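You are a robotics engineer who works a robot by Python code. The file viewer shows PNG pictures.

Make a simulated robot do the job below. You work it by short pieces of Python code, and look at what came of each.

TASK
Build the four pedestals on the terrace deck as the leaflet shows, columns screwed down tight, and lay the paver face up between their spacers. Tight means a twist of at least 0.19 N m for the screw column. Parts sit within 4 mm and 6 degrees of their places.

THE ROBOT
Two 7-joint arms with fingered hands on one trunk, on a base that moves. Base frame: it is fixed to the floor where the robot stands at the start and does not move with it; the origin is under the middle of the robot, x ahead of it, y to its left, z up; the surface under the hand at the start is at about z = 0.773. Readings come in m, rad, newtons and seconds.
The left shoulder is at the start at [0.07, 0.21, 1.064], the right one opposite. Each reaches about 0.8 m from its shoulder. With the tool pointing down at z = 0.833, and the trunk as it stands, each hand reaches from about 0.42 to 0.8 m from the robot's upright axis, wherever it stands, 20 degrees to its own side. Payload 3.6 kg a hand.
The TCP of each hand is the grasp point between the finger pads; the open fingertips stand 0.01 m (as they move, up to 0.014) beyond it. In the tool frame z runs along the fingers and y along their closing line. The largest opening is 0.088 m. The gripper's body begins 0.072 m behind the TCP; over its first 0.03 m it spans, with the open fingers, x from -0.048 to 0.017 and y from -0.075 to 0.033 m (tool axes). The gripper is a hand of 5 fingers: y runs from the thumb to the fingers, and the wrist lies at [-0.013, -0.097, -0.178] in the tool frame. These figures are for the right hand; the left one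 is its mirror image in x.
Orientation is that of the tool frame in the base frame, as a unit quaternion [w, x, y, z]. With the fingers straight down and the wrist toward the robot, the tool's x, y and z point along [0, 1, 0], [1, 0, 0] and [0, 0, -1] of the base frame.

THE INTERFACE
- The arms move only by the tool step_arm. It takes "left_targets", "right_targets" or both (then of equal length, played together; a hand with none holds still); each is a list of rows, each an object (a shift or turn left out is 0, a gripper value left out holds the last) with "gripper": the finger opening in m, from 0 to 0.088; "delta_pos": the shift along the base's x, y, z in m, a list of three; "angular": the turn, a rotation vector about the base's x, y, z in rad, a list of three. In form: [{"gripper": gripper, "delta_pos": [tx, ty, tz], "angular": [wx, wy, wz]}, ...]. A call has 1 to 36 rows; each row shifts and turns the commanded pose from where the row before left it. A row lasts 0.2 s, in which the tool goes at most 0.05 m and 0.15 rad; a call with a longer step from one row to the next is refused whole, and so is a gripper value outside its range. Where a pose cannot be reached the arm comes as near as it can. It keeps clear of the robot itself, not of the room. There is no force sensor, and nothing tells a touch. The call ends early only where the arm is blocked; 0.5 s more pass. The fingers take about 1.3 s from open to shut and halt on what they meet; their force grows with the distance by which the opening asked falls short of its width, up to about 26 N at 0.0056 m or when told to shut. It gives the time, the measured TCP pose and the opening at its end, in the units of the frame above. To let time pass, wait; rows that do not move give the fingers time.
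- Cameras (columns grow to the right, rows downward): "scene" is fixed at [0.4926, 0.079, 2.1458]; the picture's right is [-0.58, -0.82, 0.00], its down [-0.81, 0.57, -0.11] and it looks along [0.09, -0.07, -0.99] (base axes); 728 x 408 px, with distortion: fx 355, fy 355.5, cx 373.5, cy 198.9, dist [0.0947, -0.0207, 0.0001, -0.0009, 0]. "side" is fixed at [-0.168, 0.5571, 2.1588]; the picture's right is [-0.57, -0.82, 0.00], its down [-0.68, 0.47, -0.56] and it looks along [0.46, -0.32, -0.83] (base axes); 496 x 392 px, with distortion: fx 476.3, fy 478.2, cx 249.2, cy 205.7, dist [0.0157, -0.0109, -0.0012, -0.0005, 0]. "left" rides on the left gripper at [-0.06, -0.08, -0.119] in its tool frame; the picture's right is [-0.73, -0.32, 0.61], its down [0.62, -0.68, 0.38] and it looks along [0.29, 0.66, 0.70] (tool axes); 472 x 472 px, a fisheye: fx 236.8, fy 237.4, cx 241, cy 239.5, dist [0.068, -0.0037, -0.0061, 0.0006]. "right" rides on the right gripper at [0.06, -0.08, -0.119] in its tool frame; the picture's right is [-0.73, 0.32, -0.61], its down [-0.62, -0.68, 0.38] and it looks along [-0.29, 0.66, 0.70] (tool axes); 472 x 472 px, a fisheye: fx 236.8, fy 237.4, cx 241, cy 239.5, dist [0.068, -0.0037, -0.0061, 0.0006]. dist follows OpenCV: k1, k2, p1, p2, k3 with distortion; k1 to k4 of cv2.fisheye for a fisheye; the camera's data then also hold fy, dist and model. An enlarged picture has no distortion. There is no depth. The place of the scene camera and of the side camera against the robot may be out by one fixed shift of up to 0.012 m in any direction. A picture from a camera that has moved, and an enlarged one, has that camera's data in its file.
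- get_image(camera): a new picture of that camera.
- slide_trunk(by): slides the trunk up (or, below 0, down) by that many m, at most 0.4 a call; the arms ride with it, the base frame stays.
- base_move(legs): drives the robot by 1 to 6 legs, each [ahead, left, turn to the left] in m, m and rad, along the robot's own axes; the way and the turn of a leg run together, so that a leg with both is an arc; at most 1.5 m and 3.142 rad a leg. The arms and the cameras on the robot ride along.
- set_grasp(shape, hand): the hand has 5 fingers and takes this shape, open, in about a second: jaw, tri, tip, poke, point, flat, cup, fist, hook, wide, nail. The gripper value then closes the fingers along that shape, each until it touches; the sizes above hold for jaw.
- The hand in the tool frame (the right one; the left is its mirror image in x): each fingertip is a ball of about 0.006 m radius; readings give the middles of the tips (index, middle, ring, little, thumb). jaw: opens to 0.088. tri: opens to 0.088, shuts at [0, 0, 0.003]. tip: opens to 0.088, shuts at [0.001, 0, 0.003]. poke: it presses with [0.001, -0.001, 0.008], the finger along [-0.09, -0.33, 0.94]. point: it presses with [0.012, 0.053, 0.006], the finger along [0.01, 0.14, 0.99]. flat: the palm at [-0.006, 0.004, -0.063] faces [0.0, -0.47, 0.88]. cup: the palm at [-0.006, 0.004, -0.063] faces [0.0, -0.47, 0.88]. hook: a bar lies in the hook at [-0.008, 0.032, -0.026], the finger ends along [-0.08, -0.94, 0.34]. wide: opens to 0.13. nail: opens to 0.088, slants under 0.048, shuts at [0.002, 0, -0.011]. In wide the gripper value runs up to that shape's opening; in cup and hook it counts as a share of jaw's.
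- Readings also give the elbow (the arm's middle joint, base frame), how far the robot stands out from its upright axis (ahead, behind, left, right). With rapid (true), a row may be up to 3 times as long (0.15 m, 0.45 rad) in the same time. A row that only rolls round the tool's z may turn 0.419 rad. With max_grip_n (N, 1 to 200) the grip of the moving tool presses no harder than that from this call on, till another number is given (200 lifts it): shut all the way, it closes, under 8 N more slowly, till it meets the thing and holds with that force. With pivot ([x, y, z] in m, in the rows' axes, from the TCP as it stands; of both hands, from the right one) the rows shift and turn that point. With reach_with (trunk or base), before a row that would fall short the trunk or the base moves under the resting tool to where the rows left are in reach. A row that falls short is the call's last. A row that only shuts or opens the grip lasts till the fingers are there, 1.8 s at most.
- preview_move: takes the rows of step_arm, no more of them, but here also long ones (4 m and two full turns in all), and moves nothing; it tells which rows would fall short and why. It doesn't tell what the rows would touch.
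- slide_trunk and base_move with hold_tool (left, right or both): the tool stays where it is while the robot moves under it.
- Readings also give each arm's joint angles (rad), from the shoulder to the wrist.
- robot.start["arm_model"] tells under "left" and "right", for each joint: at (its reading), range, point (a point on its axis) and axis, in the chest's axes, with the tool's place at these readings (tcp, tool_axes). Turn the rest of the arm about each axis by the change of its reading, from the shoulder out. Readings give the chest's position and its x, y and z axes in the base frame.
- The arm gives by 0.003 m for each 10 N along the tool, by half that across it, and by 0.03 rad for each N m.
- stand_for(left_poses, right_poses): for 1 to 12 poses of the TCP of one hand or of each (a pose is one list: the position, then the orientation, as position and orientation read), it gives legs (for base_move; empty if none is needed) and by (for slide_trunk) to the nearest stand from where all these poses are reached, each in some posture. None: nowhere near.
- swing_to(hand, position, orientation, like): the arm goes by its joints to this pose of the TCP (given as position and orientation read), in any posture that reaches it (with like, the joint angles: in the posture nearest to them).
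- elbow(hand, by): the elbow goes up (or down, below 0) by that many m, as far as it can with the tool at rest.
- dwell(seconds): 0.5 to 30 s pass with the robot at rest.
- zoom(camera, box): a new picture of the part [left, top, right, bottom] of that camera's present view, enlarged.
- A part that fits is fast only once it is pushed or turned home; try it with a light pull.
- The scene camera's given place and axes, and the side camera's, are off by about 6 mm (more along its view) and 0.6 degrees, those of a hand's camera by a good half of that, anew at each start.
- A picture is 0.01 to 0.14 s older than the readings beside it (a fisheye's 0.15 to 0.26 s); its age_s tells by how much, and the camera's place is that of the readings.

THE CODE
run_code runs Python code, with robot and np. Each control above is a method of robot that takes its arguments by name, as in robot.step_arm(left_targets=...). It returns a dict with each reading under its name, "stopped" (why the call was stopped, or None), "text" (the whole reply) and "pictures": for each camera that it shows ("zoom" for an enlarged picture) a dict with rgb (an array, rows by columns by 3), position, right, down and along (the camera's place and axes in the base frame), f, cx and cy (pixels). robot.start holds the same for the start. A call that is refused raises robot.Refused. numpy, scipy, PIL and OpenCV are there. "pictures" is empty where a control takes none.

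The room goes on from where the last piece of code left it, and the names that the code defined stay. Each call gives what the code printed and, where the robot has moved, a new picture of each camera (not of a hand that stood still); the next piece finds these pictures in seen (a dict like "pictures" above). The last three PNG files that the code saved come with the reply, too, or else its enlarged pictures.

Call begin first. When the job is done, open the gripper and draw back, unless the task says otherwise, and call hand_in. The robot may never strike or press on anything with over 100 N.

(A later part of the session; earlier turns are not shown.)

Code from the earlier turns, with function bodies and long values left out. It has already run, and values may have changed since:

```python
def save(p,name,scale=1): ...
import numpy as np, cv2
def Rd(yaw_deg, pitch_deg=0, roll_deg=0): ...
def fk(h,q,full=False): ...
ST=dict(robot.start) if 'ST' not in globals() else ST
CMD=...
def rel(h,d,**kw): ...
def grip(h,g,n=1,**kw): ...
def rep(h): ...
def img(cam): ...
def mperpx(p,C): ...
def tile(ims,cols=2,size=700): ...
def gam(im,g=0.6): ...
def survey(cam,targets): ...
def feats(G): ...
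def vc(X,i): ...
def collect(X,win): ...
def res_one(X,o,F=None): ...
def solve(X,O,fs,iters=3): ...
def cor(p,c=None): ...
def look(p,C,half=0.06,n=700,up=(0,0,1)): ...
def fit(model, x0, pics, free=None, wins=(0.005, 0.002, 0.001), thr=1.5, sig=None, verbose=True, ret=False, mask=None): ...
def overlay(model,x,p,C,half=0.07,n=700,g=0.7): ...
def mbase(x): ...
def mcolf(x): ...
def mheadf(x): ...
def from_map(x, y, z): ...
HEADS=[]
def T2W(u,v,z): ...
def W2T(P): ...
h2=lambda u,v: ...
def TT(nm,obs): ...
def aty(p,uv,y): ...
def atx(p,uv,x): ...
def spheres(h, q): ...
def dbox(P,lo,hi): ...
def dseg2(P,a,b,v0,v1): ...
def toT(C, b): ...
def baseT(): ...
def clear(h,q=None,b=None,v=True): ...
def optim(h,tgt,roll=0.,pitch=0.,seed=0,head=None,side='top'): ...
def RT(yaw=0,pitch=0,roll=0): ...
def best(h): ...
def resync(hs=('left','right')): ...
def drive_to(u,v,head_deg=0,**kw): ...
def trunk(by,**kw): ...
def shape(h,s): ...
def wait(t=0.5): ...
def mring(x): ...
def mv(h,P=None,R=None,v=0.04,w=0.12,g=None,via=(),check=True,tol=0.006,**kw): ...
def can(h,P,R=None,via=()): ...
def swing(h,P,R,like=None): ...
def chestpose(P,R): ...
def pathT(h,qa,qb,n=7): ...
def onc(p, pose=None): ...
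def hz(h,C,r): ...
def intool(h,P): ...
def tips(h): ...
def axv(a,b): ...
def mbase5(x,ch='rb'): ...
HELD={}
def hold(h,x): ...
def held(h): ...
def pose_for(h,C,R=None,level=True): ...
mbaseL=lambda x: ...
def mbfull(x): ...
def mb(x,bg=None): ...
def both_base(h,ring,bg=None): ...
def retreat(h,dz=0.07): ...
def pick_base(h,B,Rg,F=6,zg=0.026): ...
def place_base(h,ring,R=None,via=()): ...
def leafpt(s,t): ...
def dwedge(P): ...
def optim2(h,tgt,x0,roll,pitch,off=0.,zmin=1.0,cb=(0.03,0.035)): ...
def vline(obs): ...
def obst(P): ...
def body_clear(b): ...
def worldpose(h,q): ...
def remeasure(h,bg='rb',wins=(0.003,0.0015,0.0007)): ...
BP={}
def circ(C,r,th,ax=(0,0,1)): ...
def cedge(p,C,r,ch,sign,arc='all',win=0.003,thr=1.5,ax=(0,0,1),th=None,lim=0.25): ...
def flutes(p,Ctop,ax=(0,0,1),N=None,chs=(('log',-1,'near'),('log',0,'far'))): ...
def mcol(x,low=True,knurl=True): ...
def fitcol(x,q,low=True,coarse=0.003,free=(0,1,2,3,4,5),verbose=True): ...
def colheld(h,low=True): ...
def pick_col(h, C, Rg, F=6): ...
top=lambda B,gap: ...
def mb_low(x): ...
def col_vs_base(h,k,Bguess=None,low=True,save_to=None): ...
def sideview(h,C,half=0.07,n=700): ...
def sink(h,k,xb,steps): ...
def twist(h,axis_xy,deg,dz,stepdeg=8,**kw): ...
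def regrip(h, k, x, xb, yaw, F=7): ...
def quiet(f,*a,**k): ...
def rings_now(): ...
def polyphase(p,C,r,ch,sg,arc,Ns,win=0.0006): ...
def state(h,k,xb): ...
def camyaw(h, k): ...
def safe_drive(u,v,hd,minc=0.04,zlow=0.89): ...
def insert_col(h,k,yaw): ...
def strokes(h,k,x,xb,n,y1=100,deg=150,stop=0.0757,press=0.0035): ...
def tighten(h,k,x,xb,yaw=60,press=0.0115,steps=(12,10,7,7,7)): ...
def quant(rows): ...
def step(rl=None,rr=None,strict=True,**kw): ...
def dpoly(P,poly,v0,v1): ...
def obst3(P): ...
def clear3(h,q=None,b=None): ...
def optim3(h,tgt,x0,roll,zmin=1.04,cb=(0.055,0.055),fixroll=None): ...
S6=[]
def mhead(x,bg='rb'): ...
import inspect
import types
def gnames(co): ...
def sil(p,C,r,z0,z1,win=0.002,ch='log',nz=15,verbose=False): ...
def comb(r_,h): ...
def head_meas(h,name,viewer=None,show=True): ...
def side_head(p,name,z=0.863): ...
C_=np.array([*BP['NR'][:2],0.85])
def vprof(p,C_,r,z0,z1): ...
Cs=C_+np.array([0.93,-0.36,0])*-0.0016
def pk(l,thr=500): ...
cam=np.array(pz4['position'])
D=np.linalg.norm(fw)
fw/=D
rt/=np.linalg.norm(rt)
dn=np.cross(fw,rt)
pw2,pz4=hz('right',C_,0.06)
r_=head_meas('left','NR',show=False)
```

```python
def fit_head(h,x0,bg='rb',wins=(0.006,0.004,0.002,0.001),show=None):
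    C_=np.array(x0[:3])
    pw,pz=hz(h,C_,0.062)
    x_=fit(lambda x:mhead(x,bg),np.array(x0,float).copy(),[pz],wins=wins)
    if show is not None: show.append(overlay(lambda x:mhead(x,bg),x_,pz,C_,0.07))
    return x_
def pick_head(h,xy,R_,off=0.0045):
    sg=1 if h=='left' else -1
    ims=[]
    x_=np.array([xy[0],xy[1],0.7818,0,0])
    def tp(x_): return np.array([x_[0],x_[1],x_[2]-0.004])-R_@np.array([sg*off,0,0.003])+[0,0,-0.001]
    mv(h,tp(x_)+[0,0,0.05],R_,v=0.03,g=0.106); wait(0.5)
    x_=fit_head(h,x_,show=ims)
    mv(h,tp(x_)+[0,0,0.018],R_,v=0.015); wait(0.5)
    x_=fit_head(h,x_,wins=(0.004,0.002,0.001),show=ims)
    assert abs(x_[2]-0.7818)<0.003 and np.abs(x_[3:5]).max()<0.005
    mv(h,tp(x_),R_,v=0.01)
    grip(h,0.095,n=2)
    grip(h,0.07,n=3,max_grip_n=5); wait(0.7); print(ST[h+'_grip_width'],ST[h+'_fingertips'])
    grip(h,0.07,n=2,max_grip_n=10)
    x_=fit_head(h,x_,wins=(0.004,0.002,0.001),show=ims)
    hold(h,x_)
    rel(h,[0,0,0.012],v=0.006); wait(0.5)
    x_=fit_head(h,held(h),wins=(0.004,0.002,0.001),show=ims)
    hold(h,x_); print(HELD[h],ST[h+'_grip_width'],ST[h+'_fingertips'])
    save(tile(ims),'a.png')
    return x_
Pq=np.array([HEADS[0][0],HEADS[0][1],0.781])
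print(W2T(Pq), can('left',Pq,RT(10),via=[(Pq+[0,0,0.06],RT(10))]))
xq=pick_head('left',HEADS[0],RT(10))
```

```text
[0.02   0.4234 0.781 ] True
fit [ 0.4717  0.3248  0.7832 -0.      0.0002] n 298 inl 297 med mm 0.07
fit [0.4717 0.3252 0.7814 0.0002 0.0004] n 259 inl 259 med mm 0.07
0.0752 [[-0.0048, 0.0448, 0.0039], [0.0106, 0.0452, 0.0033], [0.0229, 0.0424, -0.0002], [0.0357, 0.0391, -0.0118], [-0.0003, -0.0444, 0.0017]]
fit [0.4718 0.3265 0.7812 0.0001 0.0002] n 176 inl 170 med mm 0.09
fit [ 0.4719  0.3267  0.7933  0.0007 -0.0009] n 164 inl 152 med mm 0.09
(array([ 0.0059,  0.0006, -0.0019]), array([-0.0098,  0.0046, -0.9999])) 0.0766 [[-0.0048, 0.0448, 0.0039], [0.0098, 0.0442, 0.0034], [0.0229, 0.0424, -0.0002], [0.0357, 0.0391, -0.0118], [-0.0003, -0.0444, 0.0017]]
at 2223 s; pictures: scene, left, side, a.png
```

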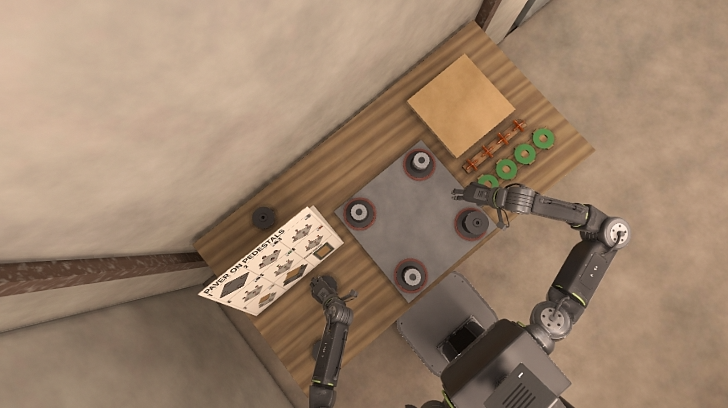

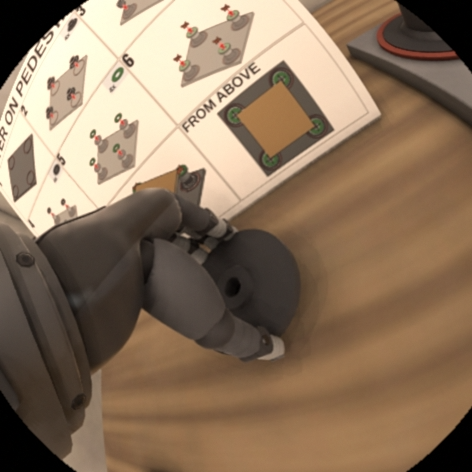

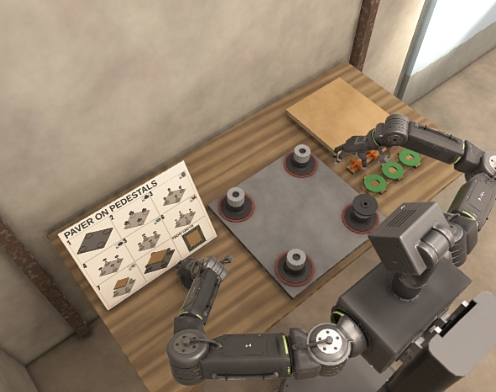

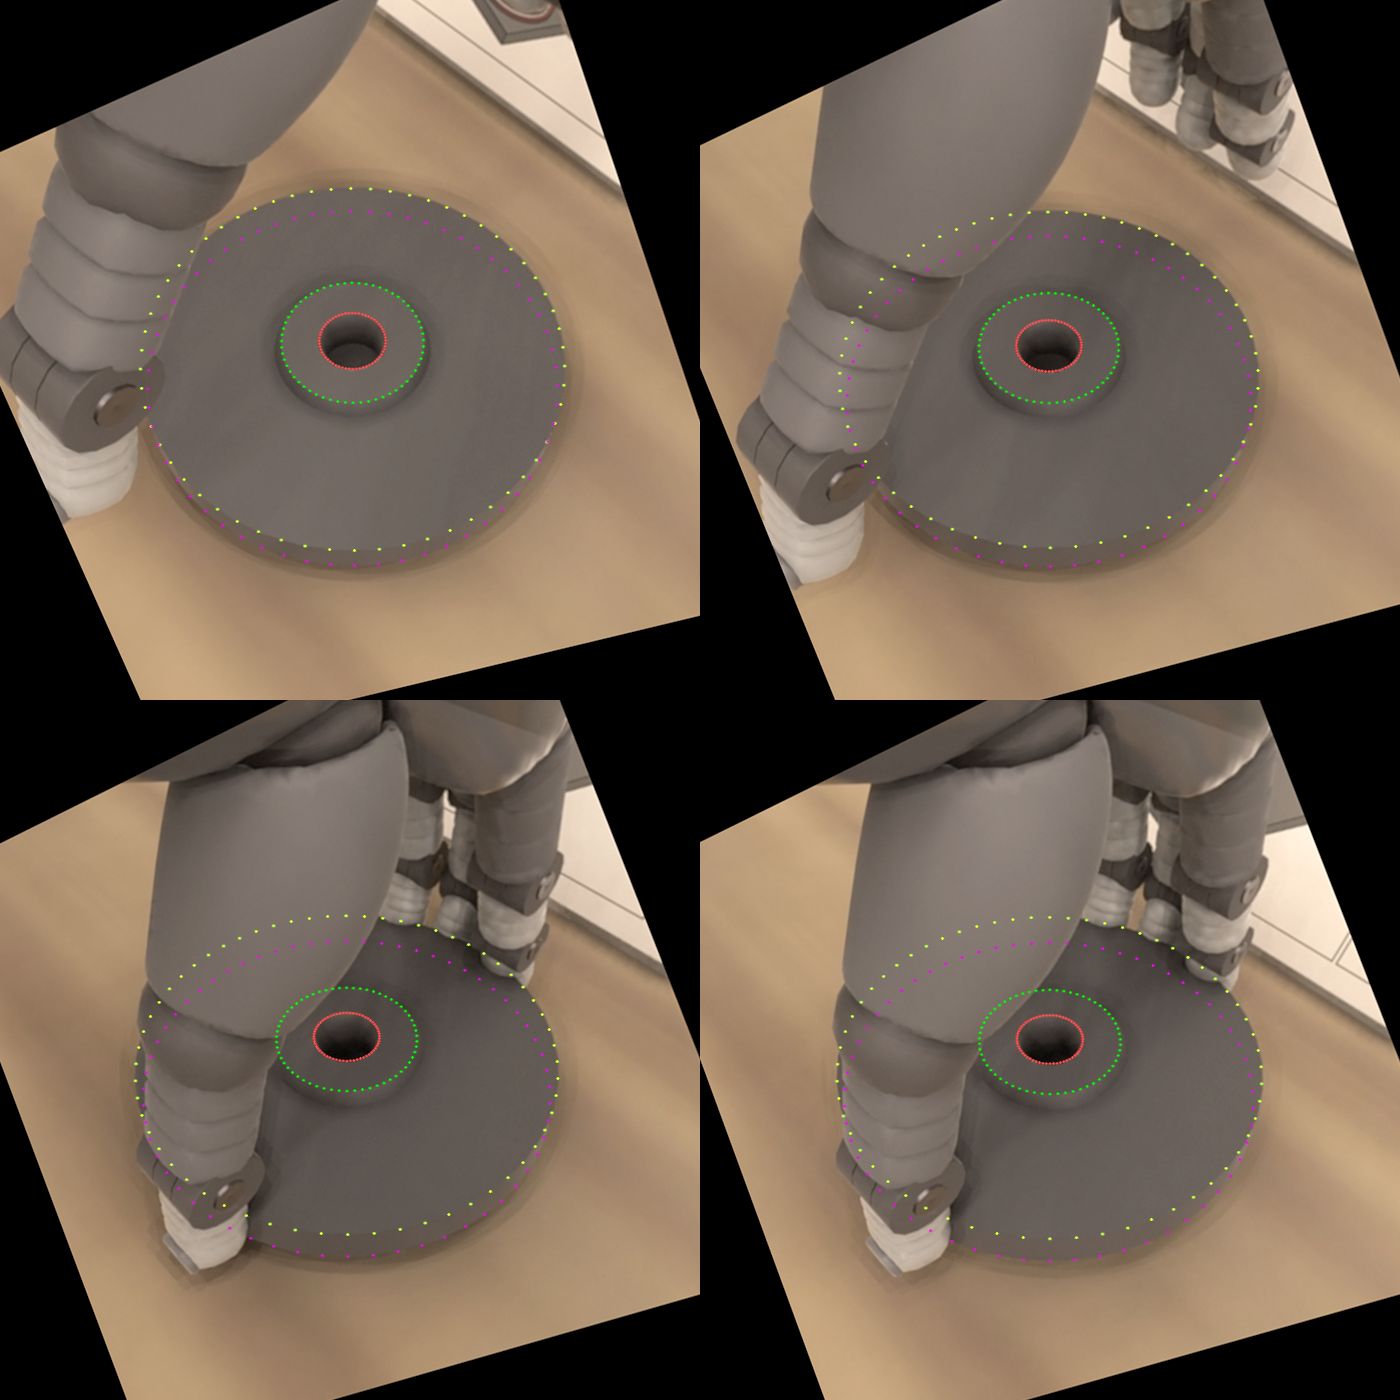

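```python
mv('left',T2W(-0.04,0.36,0.96),RT(0),via=[(CMD['left'][0]+[-0.01,0,0.06],CMD['left'][1])],v=0.03)
_=safe_drive(-0.52,-0.05,0); _=safe_drive(-0.39,-0.27,0)
print(baseT()); rep('left')
def over(h,name,yaw,z=0.925):
    P,R=pose_for(h,np.array([BP[name][0],BP[name][1],z]),RT(yaw))
    assert can(h,P-[0,0,z-0.855],R,via=[(P,R)])
    mv(h,P,R,v=0.035); wait(0.5); rep(h)
over('left','FR',-10)
r_=head_meas('left','FR')
```

```text
base now [-0.5214 -0.0488] head -0.21 z 1.1063
base now [-0.3892 -0.2676] head 0.10 z 1.1071
[-0.3892 -0.2676  0.0017  1.1071]
left cmd [ 0.5782 -0.1486  0.9609] yaw 4.5 err mm [-0.  -0.4 -1.1] deg [ 0.    0.04 -0.06] fk-cmd [0.  0.4 1.1] grip 0.0767 q [ 1.84  1.1  -1.76  2.23  1.1  -1.28  1.22] chestz 1.1071
left cmd [ 0.6471 -0.2436  0.9231] yaw -5.6 err mm [ 3.1 -0.4  0.7] deg [-0.01  0.14  0.05] fk-cmd [0.9 0.  0.2] grip 0.077 q [ 1.7   0.74 -1.74  1.94  1.04 -1.15  1.18] chestz 1.1026
base [ 0.6464 -0.2387  0.7798] head-base mm [  0.79   1.01 145.  ] gap mm 50.1 tilt deg [ 0.4  -2.71]
  stem offset mm [0.65 1.96]
at 2232 s; pictures: scene, right, left, side, a.png
```

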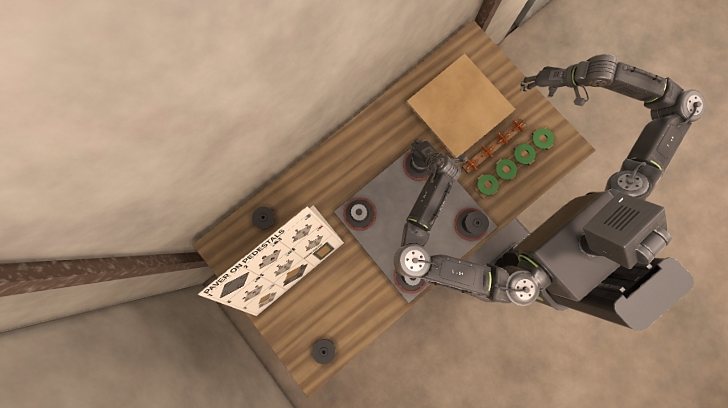

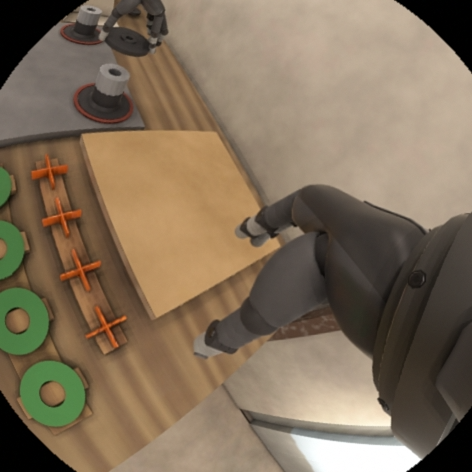

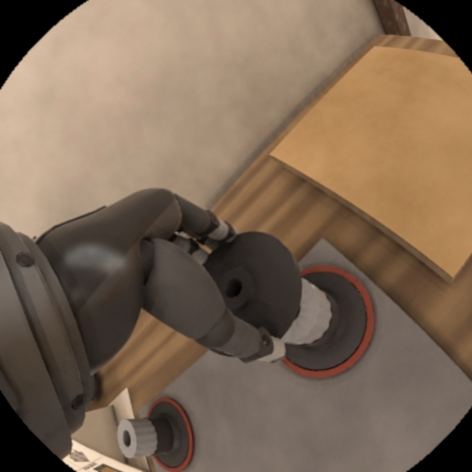

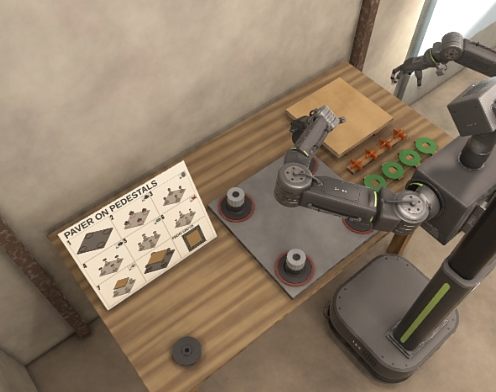

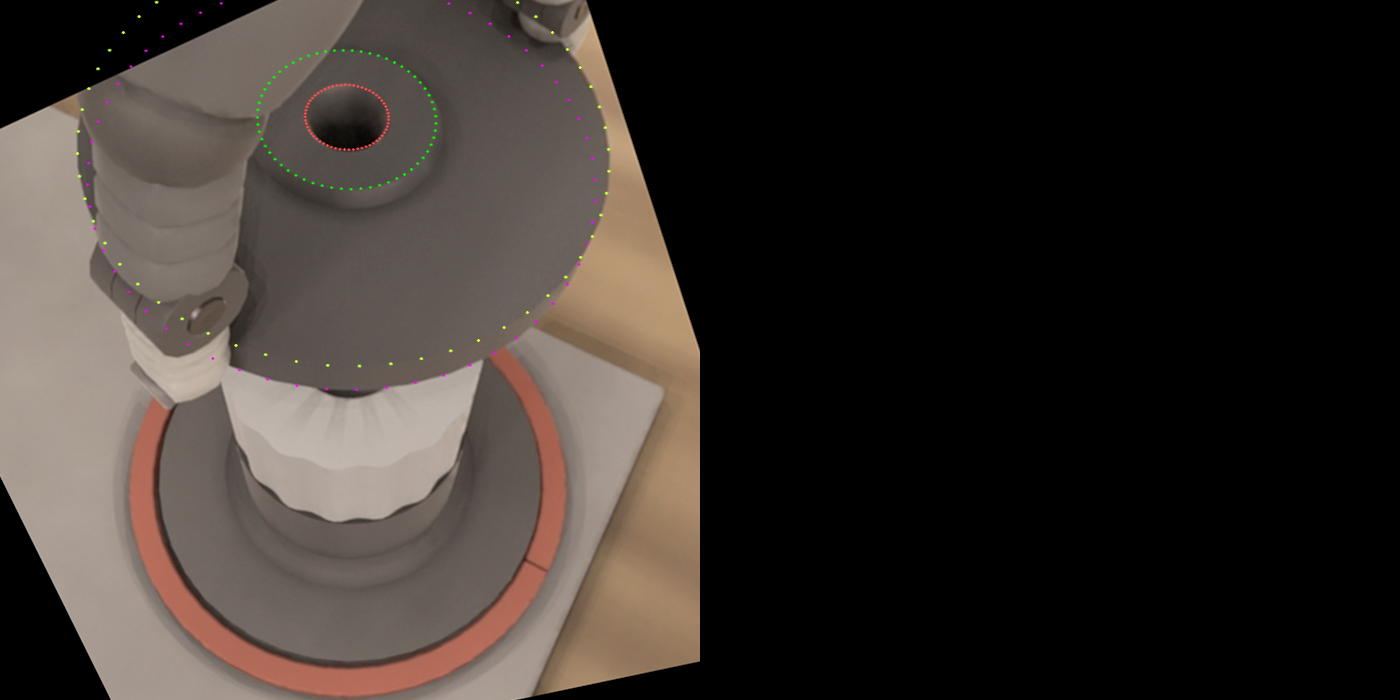

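```python
def align_head(h,name,gap=0.001,n=7,tol=0.0004):
    for i in range(n):
        r_=head_meas(h,name,show=False); hold(h,r_['xh'])
        tl=np.degrees(np.linalg.norm(r_['xh'][3:5])*10)
        if np.linalg.norm(r_['off'])<tol and r_['gap']<gap+0.0009 and tl<1.0: return r_
        g=gap if r_['gap']<0.008 else 0.004
        if tl>0.7:
            tgt=np.array([r_['xb'][0],r_['xb'][1],r_['xh'][2]-(r_['gap']-max(g,0.0025))])
            P,R=pose_for(h,tgt,CMD[h][1]); mv(h,P,R,v=0.012 if r_['gap']>0.008 else 0.003,w=0.03)
        else:
            k=1 if r_['gap']>0.008 else 0.7
            rel(h,[*(-k*r_['off']),-(r_['gap']-g)*(1 if r_['gap']>0.008 else 0.85)],v=0.012 if r_['gap']>0.008 else 0.002)
        wait(0.5)
    return head_meas(h,name,show=False)
def seat_head(h,name):
    r_=align_head(h,name)
    assert np.linalg.norm(r_['off'])<0.0006
    g0=r_['gap']
    rel(h,[*(-0.4*r_['off']),-(g0+0.0017)],v=0.0015); wait(0.5)
    r_=head_meas(h,name,show=False)
    if r_['gap']>-0.0007: print('NOT IN'); return r_
    for dz in(-0.002,-0.004,None):
        g0=r_['gap']
        if dz is None: dz=-(0.0115+g0)-0.0012
        rel(h,[0,0,dz],v=0.002); wait(0.5)
        r_=head_meas(h,name,show=False)
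        if g0-r_['gap']<0.5*min(-dz,0.0115+g0): print('STUCK'); return r_
    r_=head_meas(h,name); r_['ok']=r_['gap']<-0.0105
    return r_
r_=seat_head('left','FR'); print(r_.get('ok'))
```

```text
base [ 0.6464 -0.2387  0.7796] head-base mm [  0.91   1.04 145.02] gap mm 50.1 tilt deg [ 0.27 -2.62]
  stem offset mm [0.81 1.95]
base [ 0.6485 -0.2385  0.7794] head-base mm [-1.87 -0.15 98.81] gap mm 3.9 tilt deg [-0.08 -0.17]
  stem offset mm [-1.84 -0.1 ]
base [ 0.6479 -0.2387  0.7794] head-base mm [ 0.16 -0.01 96.49] gap mm 1.6 tilt deg [0.03 0.31]
  stem offset mm [ 0.14 -0.12]
base [ 0.6479 -0.2386  0.7793] head-base mm [ 0.37  0.15 93.46] gap mm -1.4 tilt deg [0.16 0.27]
  stem offset mm [0.31 0.06]
base [ 0.6478 -0.2389  0.7793] head-base mm [ 0.27  0.15 91.35] gap mm -3.6 tilt deg [0.04 0.24]
  stem offset mm [0.26 0.07]
base [ 0.6481 -0.2385  0.7799] head-base mm [ 0.02 -0.11 87.03] gap mm -7.9 tilt deg [0.46 0.41]
  stem offset mm [-0.14 -0.25]
base [ 0.6484 -0.2386  0.7794] head-base mm [ 0.3   0.07 82.82] gap mm -12.1 tilt deg [-0.09  0.29]
  stem offset mm [ 0.33 -0.03]
base [ 0.6484 -0.2386  0.7794] head-base mm [ 0.31  0.07 82.83] gap mm -12.1 tilt deg [-0.07  0.29]
  stem offset mm [ 0.34 -0.03]
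True
at 2240 s; pictures: scene, left, side, a.png
```

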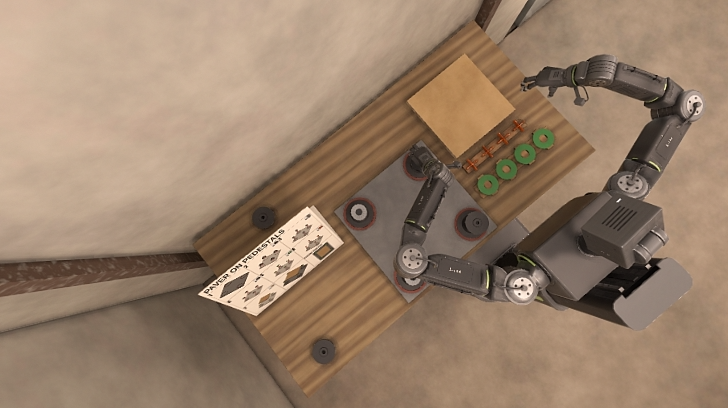

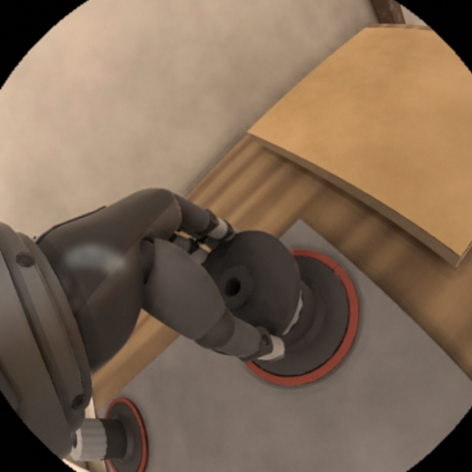

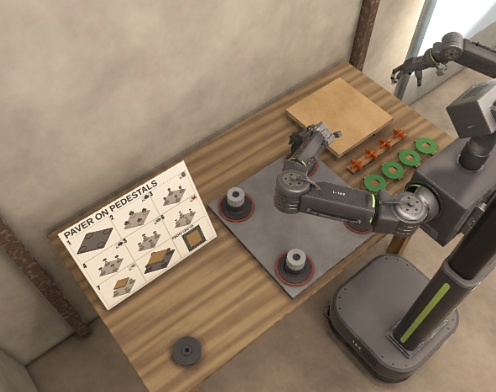

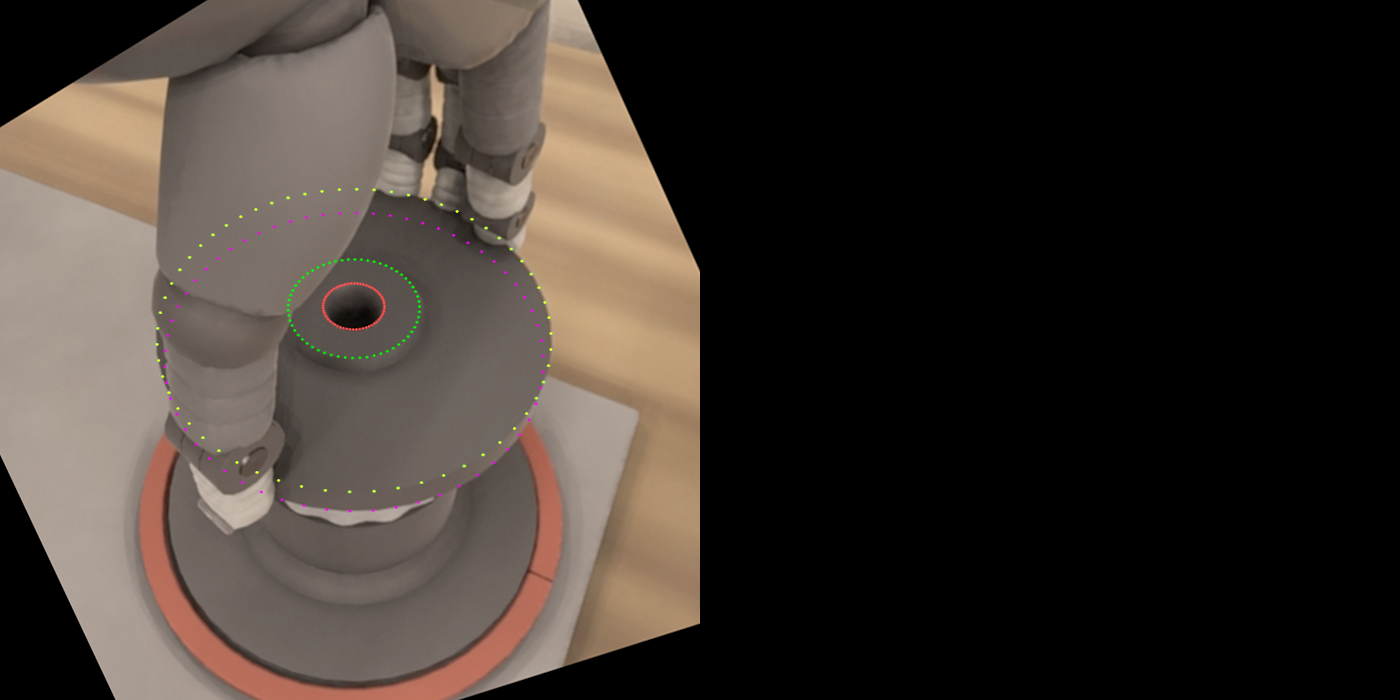

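```python
def finish_head(h,name):
    grip(h,0.07,n=1,max_grip_n=20)
    rel(h,[0,0,-0.004],v=0.002); wait(0.5)
    r_=head_meas(h,name,show=False)
    grip(h,0.07,n=1,max_grip_n=8)
    rel(h,[0,0,0.0035],v=0.002)
    grip(h,0.104,n=3); wait(0.5)
    xh=r_['xh'].copy(); xh[2]=0.863
    rel(h,[0,0,0.03],v=0.01); wait(0.5)
    hold(h,xh); r_=head_meas(h,name)
    rel(h,[0,0,0.06],v=0.03)
finish_head('left','FR')
```

```text
base [ 0.6476 -0.2384  0.7758] head-base mm [ 0.58  0.06 82.62] gap mm -12.3 tilt deg [0.27 0.28]
  stem offset mm [ 0.48 -0.04]
base [ 0.6472 -0.2392  0.7794] head-base mm [-0.58 -0.3  84.44] gap mm -10.5 tilt deg [ 0.27 -0.39]
  stem offset mm [-0.68 -0.17]
at 2249 s; pictures: scene, left, side, a.png
```

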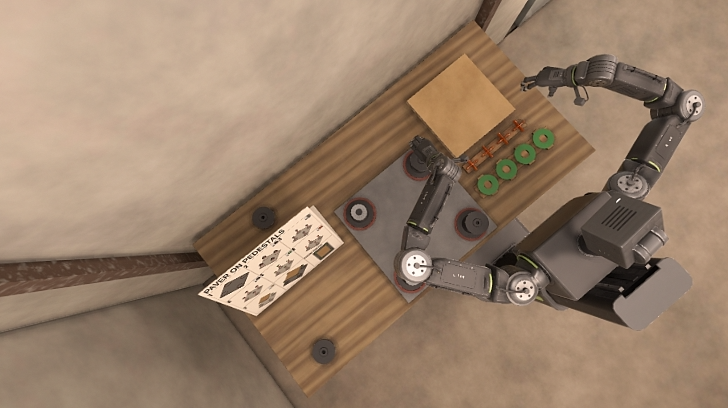

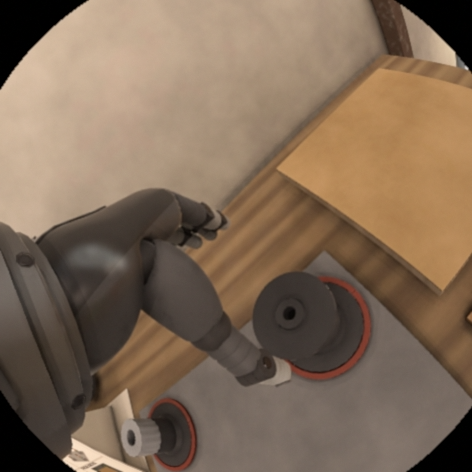

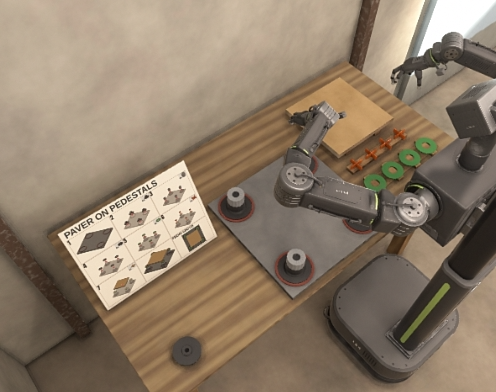

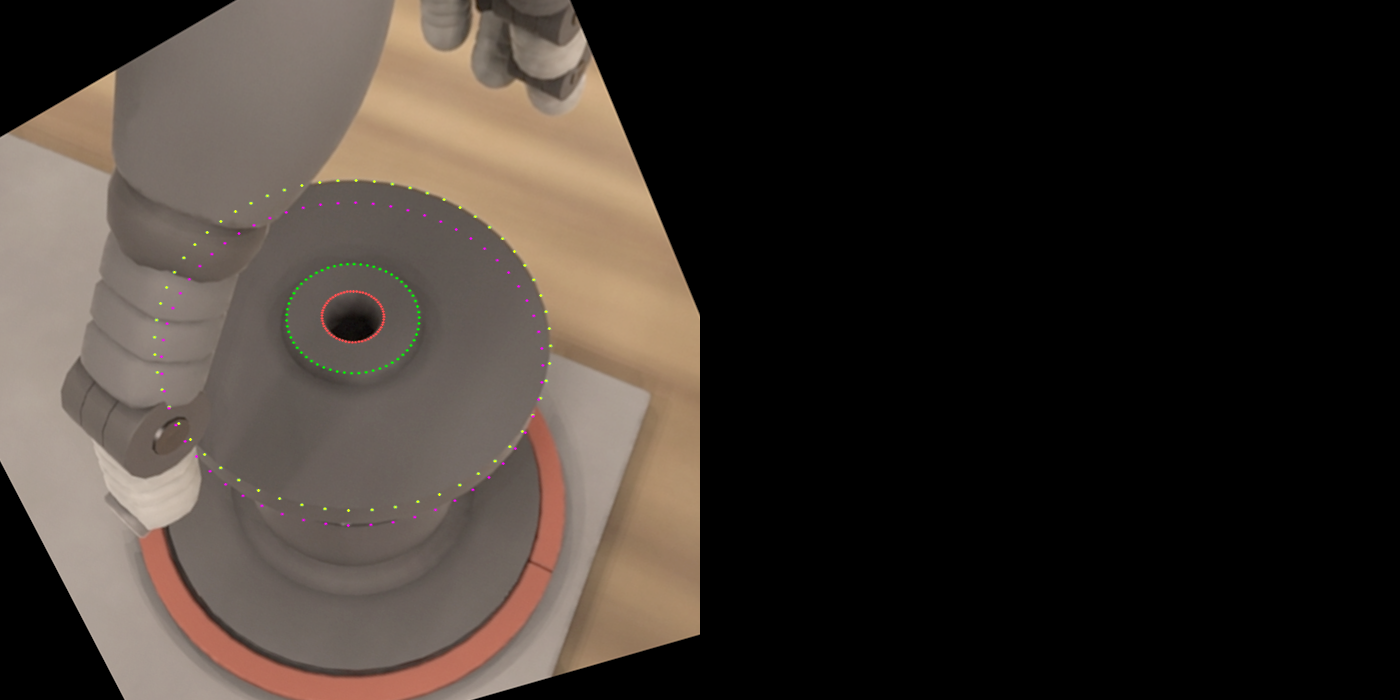

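```python
for i,s in enumerate(S6):
    print(i,[np.round(a,3) if isinstance(a,(np.ndarray,float,np.floating)) else a for a in s] if isinstance(s,(list,tuple)) else s)
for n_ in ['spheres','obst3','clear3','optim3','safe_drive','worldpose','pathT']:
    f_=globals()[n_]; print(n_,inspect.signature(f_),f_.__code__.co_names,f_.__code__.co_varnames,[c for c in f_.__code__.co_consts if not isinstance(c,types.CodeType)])
```

```text
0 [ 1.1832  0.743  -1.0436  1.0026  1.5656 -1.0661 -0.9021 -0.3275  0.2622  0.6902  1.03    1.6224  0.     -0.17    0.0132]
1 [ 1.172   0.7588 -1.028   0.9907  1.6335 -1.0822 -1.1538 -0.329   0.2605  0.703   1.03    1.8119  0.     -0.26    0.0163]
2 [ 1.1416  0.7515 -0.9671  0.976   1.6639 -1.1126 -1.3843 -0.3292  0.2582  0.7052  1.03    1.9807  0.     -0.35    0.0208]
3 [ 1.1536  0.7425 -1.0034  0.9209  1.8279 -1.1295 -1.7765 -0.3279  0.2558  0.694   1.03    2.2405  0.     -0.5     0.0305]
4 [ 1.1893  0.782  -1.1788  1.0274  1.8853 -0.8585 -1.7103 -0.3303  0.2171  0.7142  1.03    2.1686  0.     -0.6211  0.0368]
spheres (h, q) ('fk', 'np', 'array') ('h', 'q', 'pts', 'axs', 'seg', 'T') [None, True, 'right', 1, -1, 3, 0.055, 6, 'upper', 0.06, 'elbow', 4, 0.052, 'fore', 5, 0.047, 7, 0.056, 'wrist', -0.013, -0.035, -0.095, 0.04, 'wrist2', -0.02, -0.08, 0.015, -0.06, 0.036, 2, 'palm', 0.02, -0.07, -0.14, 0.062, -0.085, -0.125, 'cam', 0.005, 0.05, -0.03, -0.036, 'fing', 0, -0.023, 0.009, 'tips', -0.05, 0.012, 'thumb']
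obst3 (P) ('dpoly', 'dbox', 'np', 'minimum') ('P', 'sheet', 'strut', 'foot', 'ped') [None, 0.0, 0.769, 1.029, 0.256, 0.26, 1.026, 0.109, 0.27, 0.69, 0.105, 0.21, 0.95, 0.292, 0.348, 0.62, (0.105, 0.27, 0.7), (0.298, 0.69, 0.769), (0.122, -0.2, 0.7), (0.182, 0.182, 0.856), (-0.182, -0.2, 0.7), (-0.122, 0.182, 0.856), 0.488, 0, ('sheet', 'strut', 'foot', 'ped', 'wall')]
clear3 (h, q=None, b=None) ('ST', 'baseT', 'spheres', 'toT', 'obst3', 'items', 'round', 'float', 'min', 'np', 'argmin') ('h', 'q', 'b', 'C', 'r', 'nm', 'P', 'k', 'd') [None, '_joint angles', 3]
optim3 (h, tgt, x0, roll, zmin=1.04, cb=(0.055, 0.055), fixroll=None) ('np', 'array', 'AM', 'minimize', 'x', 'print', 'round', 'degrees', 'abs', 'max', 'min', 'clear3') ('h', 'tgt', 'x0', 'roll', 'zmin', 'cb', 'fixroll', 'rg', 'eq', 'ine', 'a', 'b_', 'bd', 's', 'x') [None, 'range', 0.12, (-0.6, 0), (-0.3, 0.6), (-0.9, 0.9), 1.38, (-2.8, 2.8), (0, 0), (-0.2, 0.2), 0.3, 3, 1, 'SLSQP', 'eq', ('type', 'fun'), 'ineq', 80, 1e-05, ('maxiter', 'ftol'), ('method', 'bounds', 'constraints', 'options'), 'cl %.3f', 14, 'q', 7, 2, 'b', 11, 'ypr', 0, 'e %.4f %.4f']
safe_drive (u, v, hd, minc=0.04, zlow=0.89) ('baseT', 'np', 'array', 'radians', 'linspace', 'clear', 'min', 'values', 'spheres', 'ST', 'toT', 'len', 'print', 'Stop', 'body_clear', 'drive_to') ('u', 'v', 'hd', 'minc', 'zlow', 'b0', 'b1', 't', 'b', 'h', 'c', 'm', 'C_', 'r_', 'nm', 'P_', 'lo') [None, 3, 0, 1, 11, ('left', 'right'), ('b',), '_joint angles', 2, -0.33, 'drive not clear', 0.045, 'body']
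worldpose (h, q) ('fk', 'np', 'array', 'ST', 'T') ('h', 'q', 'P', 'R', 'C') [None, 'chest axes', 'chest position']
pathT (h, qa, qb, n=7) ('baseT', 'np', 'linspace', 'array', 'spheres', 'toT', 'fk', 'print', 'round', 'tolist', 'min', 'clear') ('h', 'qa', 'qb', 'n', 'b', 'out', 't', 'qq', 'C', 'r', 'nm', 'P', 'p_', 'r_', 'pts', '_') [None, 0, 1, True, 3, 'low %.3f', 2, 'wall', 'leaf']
at 2249 s; pictures: none, as the robot has not moved
```

```python
tg3=np.array([0.3805,0.4485,0.778])
print(W2T(np.array([0.8298,0.3784,0.7826])), W2T(np.array([*HEADS[3][:2],0.78])))
S7={}
for key,x0_,roll in [('a',S6[3],-0.5),('b',S6[4],-0.62),('c',S6[2],-0.4)]:
    x0_=np.array(x0_).copy(); x0_[10]=1.05
    try:
        S7[key]=optim3('right',tg3,x0_,abs(roll),zmin=1.05,fixroll=roll)
    except Exception as e: print(key,repr(e))
for key,s in S7.items():
    s=np.array(s); print(key,s.round(3))
    Rt=Rd(np.degrees(s[11]),np.degrees(s[12]),np.degrees(s[13])); print(Rt.round(2))
    for nm,t in [('index',(0.005,0.046,0.003)),('mid',(-0.009,0.046,0.003)),('ring',(-0.023,0.046,0)),('little',(-0.036,0.045,-0.012)),('thumb',(0,-0.047,0.002)),('cam',(0.06,-0.08,-0.119)),('wrist',(-0.013,-0.097,-0.178))]:
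        print('   ',nm,(tg3+Rt@np.array(t)).round(3))
```

```text
[0.3811 0.4484 0.7826] [0.3796 0.4471 0.78  ]
cl 0.025 q [ 1.12  0.74 -1.01  0.91  1.83 -1.08 -1.79] b [-0.33   0.262  0.691  1.05 ] ypr [126.   0. -29.] e 0.0000 -0.0000 {'sheet': (0.025, 'fore'), 'strut': (0.038, 'fing'), 'foot': (0.035, 'fing'), 'ped': (0.041, 'elbow'), 'wall': (0.054, 'wrist')}
cl 0.033 q [ 1.12  0.71 -1.05  0.9   1.92 -1.02 -1.97] b [-0.327  0.248  0.672  1.05 ] ypr [132.   0. -36.] e 0.0000 -0.0000 {'sheet': (0.033, 'fore'), 'strut': (0.033, 'fing'), 'foot': (0.03, 'fing'), 'ped': (0.039, 'elbow'), 'wall': (0.057, 'wrist')}
cl 0.018 q [ 1.09  0.73 -0.95  0.95  1.68 -1.07 -1.51] b [-0.33   0.265  0.692  1.05 ] ypr [116.   0. -23.] e 0.0000 -0.0000 {'sheet': (0.018, 'fore'), 'strut': (0.046, 'fing'), 'foot': (0.042, 'fing'), 'ped': (0.037, 'elbow'), 'wall': (0.06, 'wrist')}
a [ 1.116  0.737 -1.009  0.907  1.83  -1.076 -1.786 -0.33   0.262  0.691  1.05   2.205  0.    -0.5    0.025]
[[-0.71 -0.59  0.39]
 [-0.52  0.81  0.28]
 [-0.48  0.   -0.88]]
    index [0.351 0.484 0.773]
    mid [0.361 0.491 0.78 ]
    ring [0.37  0.498 0.789]
    little [0.375 0.5   0.806]
    thumb [0.409 0.411 0.776]
    cam [0.34  0.319 0.854]
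    wrist [0.378 0.327 0.94 ]
b [ 1.119  0.707 -1.046  0.896  1.918 -1.018 -1.968 -0.327  0.248  0.672  1.05   2.297  0.    -0.62   0.033]
[[-0.61 -0.66  0.43]
 [-0.54  0.75  0.39]
 [-0.58  0.   -0.81]]
    index [0.348 0.481 0.773]
    mid [0.357 0.489 0.781]
    ring [0.364 0.495 0.791]
    little [0.367 0.497 0.809]
    thumb [0.413 0.414 0.776]
    cam [0.345 0.31  0.84 ]
    wrist [0.376 0.314 0.93 ]
c [ 1.091  0.733 -0.948  0.954  1.679 -1.072 -1.507 -0.33   0.265  0.692  1.05   2.029  0.    -0.4    0.018]
[[-0.83 -0.44  0.35]
 [-0.41  0.9   0.17]
 [-0.39  0.   -0.92]]
    index [0.357 0.488 0.773]
    mid [0.369 0.494 0.779]
    ring [0.379 0.499 0.787]
    little [0.386 0.501 0.803]
    thumb [0.402 0.407 0.776]
    cam [0.325 0.332 0.864]
    wrist [0.372 0.336 0.947]
at 2249 s; pictures: none, as the robot has not moved
```

```python
def obst3(P):
    P=np.asarray(P)
    d=_obst3_old(P)
    hd=np.minimum(np.hypot(P[:,0]-0.1523,P[:,1]+0.1523),np.hypot(P[:,0]+0.1523,P[:,1]+0.1523))
    d2=np.hypot(np.maximum(hd-0.042,0),np.maximum(P[:,2]-0.867,0))
    d['ped']=np.minimum(d['ped'],d2)
    return d
if '_obst3_old' not in globals(): print('need old')
```

```text
need old
at 2249 s; pictures: none, as the robot has not moved
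```

```python
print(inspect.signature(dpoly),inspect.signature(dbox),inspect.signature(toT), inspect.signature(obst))
def _poly(P,poly,v0,v1):
    P=np.atleast_2d(P); q=P[:,[0,2]]; poly=np.array(poly,float)
    d=np.full(len(P),9.); s=[]
    for a,b in zip(poly,np.roll(poly,-1,0)):
        e=b-a; t=np.clip((q-a)@e/(e@e),0,1); d=np.minimum(d,np.linalg.norm(q-a-t[:,None]*e,axis=1))
        s.append(e[0]*(q[:,1]-a[1])-e[1]*(q[:,0]-a[0]))
    s=np.array(s); ins=(s>=0).all(0)|(s<=0).all(0); d[ins]=0
    return np.hypot(d,np.maximum(0,np.maximum(v0-P[:,1],P[:,1]-v1)))
PEDTOP={'FL':(0.029,0.856),'NL':(0.029,0.856),'FR':(0.042,0.867),'NR':(0.042,0.867)}
def obst3(P):
    P=np.atleast_2d(P)
    sheet=_poly(P,[(0.105,0.769),(0.256,1.029),(0.26,1.026),(0.109,0.769)],0.27,0.69)
    strut=_poly(P,[(0.105,0.769),(0.21,0.95),(0.292,0.769)],0.348,0.62)
    foot=dbox(P,np.array((0.105,0.27,0.7)),np.array((0.298,0.69,0.769)))
    ped=np.full(len(P),9.)
    for k,(r,z) in PEDTOP.items():
        u=0.1523*(1 if k[0]=='F' else -1); v=0.1523*(1 if k[1]=='L' else -1)
        ped=np.minimum(ped,np.hypot(np.maximum(np.hypot(P[:,0]-u,P[:,1]-v)-r,0),np.maximum(P[:,2]-z,0)))
    return dict(sheet=sheet,strut=strut,foot=foot,ped=ped,wall=0.488-P[:,0])
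s=S7['a']; qa=s[:7]; ba=s[7:11]
print(clear3('right',qa,ba))
for dz in [0.2,0.15,0.1,0.06,0.03,0.0]:
    row=[]
    for dv in [-0.25,-0.2,-0.15,-0.12,-0.09,-0.06,-0.03,0]:
        c=clear3('right',qa,ba+np.array([0,dv,0,dz])); k=min(c,key=lambda k:c[k][0]); row.append('%5.3f %-5s'%(c[k][0],k))
    print(dz,' '.join(row))
print([round(body_clear(ba+np.array([0,dv,0,0])),3) if np.isscalar(body_clear(ba)) else body_clear(ba+np.array([0,dv,0,0])) for dv in (-0.2,-0.1,0)])
```

```text
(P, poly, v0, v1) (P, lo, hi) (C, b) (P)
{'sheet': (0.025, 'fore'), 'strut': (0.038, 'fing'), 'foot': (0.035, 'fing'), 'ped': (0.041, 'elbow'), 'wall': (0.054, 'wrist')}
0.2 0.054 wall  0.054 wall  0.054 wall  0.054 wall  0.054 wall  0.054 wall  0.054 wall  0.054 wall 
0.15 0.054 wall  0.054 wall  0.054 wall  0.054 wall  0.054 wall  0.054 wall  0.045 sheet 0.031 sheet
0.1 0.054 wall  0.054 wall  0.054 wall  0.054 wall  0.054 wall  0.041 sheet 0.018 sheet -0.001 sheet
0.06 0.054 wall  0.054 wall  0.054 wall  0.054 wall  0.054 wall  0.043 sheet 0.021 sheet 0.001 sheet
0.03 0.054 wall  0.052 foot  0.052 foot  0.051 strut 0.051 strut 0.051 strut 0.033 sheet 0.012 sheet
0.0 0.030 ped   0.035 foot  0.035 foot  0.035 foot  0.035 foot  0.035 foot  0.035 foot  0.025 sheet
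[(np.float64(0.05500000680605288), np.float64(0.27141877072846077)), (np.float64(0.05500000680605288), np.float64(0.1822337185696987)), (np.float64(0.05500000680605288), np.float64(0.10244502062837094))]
at 2249 s; pictures: none, as the robot has not moved
```

```python
tg3=np.array([0.3805,0.4485,0.7795])
s=optim3('right',tg3,S7['a'].copy(),0.56,zmin=1.05,fixroll=-0.56); S7['d']=s
qa=s[:7]; ba=s[7:11]
for dz in [0.1,0.05,0.02,0.0]:
    row=[]
    for dv in [-0.25,-0.2,-0.15,-0.12,-0.09,-0.06,-0.03,0]:
        c=clear3('right',qa,ba+np.array([0,dv,0,dz])); k=min(c,key=lambda k:c[k][0]); row.append('%5.3f %-5s'%(c[k][0],k))
    print(dz,' '.join(row))
b=baseT()
mv('left',T2W(b[0]+0.46,b[1]+0.26,1.0),RT(0))
_=safe_drive(-0.62,-0.05,0)
trunk(0.12); resync()
print(baseT()); rep('left'); rep('right')
print(worldpose('right',qa))
pathT('right',ST['right_joint angles'],qa)
print('left at goal',clear3('left',None,ba),clear3('left',None,ba+np.array([0,-0.2,0,0])))
```

```text
cl 0.029 q [ 1.1   0.74 -0.98  0.89  1.86 -1.09 -1.92] b [-0.33   0.257  0.698  1.05 ] ypr [131.   0. -32.] e 0.0000 -0.0000 {'sheet': (0.029, 'fore'), 'strut': (0.036, 'fing'), 'foot': (0.033, 'fing'), 'ped': (0.039, 'elbow'), 'wall': (0.051, 'wrist')}
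0.1 0.051 wall  0.051 wall  0.051 wall  0.051 wall  0.051 wall  0.045 sheet 0.022 sheet 0.001 sheet
0.05 0.051 wall  0.051 wall  0.051 wall  0.051 wall  0.051 wall  0.051 sheet 0.030 sheet 0.009 sheet
0.02 0.048 ped   0.045 foot  0.045 foot  0.044 strut 0.044 strut 0.044 strut 0.041 sheet 0.020 sheet
0.0 0.028 ped   0.033 foot  0.033 foot  0.033 foot  0.033 foot  0.033 foot  0.033 foot  0.029 sheet
base now [-0.6135 -0.0498] head -0.29 z 1.0972
chest z 1.2144
[-0.6152 -0.0469 -0.005   1.2144]
left cmd [0.3175 0.0983 1.1196] yaw 4.2 err mm [ 0.1 -1.2 -0.2] deg [ 0.02  0.07 -0.01] fk-cmd [-0.1  1.2  0.2] grip 0.1001 q [ 1.94  1.27 -1.68  2.24  1.26 -1.34  1.01] chestz 1.2144
right cmd [ 0.3557 -0.4546  1.1108] yaw 34.0 err mm [ 0.5 -0.8 -0.5] deg [0.02 0.08 0.06] fk-cmd [-0.5  0.8  0.5] grip 0.0797 q [ 1.13  1.38 -0.83  2.08  1.55 -1.24  0.16] chestz 1.2144
(array([ 0.5624, -0.4538,  0.9431]), array([[-0.8445, -0.0887,  0.5282],
       [-0.0752,  0.9961,  0.0471],
       [-0.5303,  0.0001, -0.8478]]))
[[-0.156, -0.345, 1.112], [-0.469, -0.554, 1.199]] low 1.100 (0.568, 'fing') (0.68, 'tips')
[[-0.115, -0.355, 1.097], [-0.441, -0.544, 1.184]] low 1.084 (0.528, 'fing') (0.663, 'tips')
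[[-0.074, -0.362, 1.076], [-0.413, -0.531, 1.17]] low 1.061 (0.492, 'fing') (0.647, 'tips')
[[-0.036, -0.366, 1.049], [-0.388, -0.514, 1.156]] low 1.033 (0.462, 'fing') (0.631, 'tips')
[[-0.002, -0.367, 1.017], [-0.364, -0.494, 1.143]] low 1.001 (0.438, 'fing') (0.615, 'tips')
[[0.027, -0.365, 0.981], [-0.343, -0.471, 1.13]] low 0.967 (0.42, 'fing') (0.601, 'tips')
[[0.051, -0.361, 0.944], [-0.324, -0.446, 1.119]] low 0.932 (0.408, 'fing') (0.583, 'fing')
left at goal {'sheet': (0.278, 'tips'), 'strut': (0.307, 'tips'), 'foot': (0.284, 'tips'), 'ped': (0.369, 'upper'), 'wall': (0.574, 'fing')} {'sheet': (0.263, 'tips'), 'strut': (0.263, 'tips'), 'foot': (0.269, 'tips'), 'ped': (0.265, 'upper'), 'wall': (0.574, 'fing')}
at 2255 s; pictures: scene, right, left, side
```

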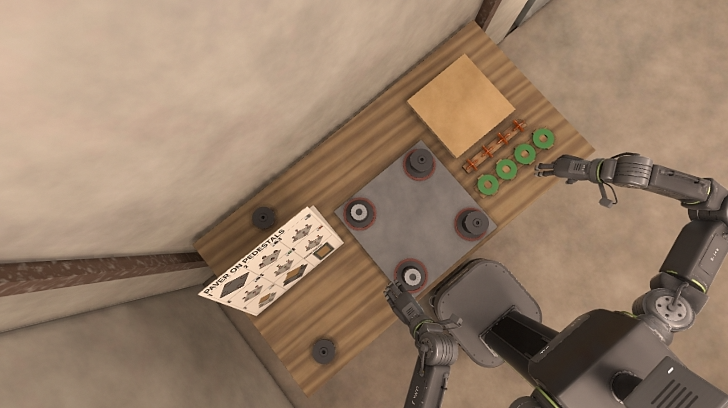

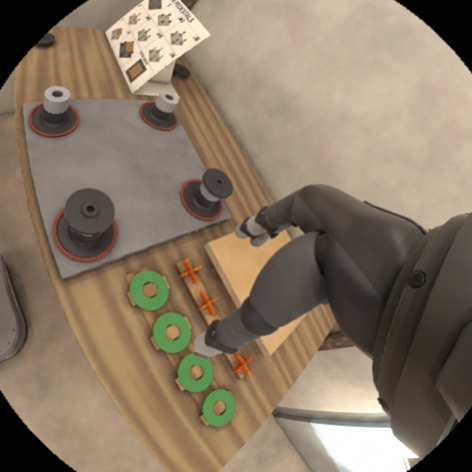

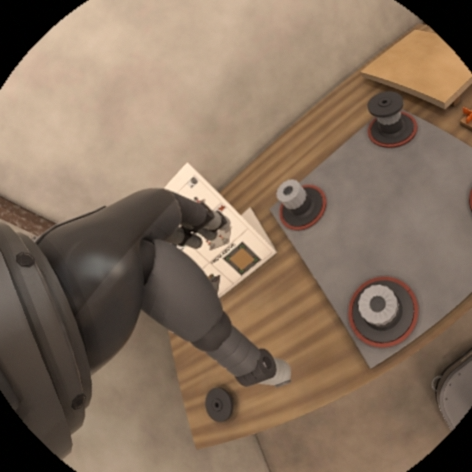

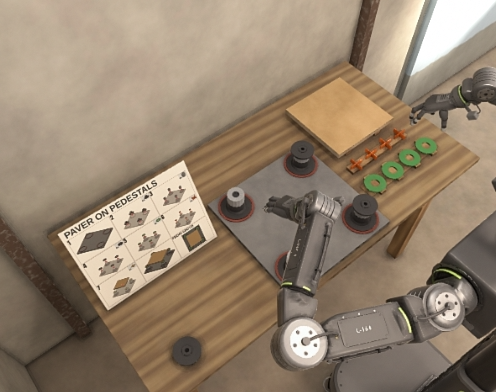

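```python
shape('right','wide'); grip('right',0.106,n=2)
Pg,Rg=worldpose('right',qa)
swing('right',Pg,Rg,like=qa); wait(0.5); resync()
rep('right'); print(np.round(qa,2)); print(ST['right_fingertips'], baseT())
qn=np.array(ST['right_joint angles'])
for dz in [0.1,0.05,0.02,0.0]:
    row=[]
    for dv in [-0.25,-0.2,-0.15,-0.12,-0.09,-0.06,-0.03,0]:
        c=clear3('right',qn,ba+np.array([0,dv,0,dz])); k=min(c,key=lambda k:c[k][0]); row.append('%5.3f %-5s'%(c[k][0],k))
    print(dz,' '.join(row))
print(toT(fk('right',qn)[0][None],ba))
```

```text
right cmd [ 0.5623 -0.4538  0.9433] yaw 95.1 err mm [ 0.7  0.1 -1.1] deg [ 0.21 -0.04 -0.02] fk-cmd [0.2 1.9 1.2] grip 0.1071 q [ 1.09  0.74 -0.96  0.9   1.85 -1.09 -1.91] chestz 1.2169
right cmd [ 0.5629 -0.4527  0.9434] yaw 95.1 err mm [ 0.3 -1.  -1.2] deg [0.01 0.07 0.01] fk-cmd [-0.3  1.   1.2] grip 0.1071 q [ 1.09  0.74 -0.96  0.9   1.85 -1.09 -1.91] chestz 1.2169
[ 1.1   0.74 -0.98  0.89  1.86 -1.09 -1.92]
[[0.0056, 0.0588, -0.0032], [-0.0089, 0.0592, -0.0025], [-0.0228, 0.0599, -0.0046], [-0.0356, 0.055, -0.0208], [0.0009, -0.0577, -0.0035]] [-0.6139 -0.047  -0.0049  1.2169]
0.1 0.053 wall  0.053 wall  0.053 wall  0.053 wall  0.053 wall  0.043 sheet 0.020 sheet 0.000 sheet
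0.05 0.053 wall  0.053 wall  0.053 wall  0.053 wall  0.053 wall  0.051 sheet 0.030 sheet 0.009 sheet
0.02 0.045 ped   0.043 foot  0.043 foot  0.042 strut 0.042 strut 0.042 strut 0.042 sheet 0.021 sheet
0.0 0.025 ped   0.031 foot  0.031 foot  0.031 foot  0.031 foot  0.031 foot  0.031 foot  0.029 sheet
[[0.3785 0.4495 0.7785]]
at 2260 s; pictures: scene, right, side
```

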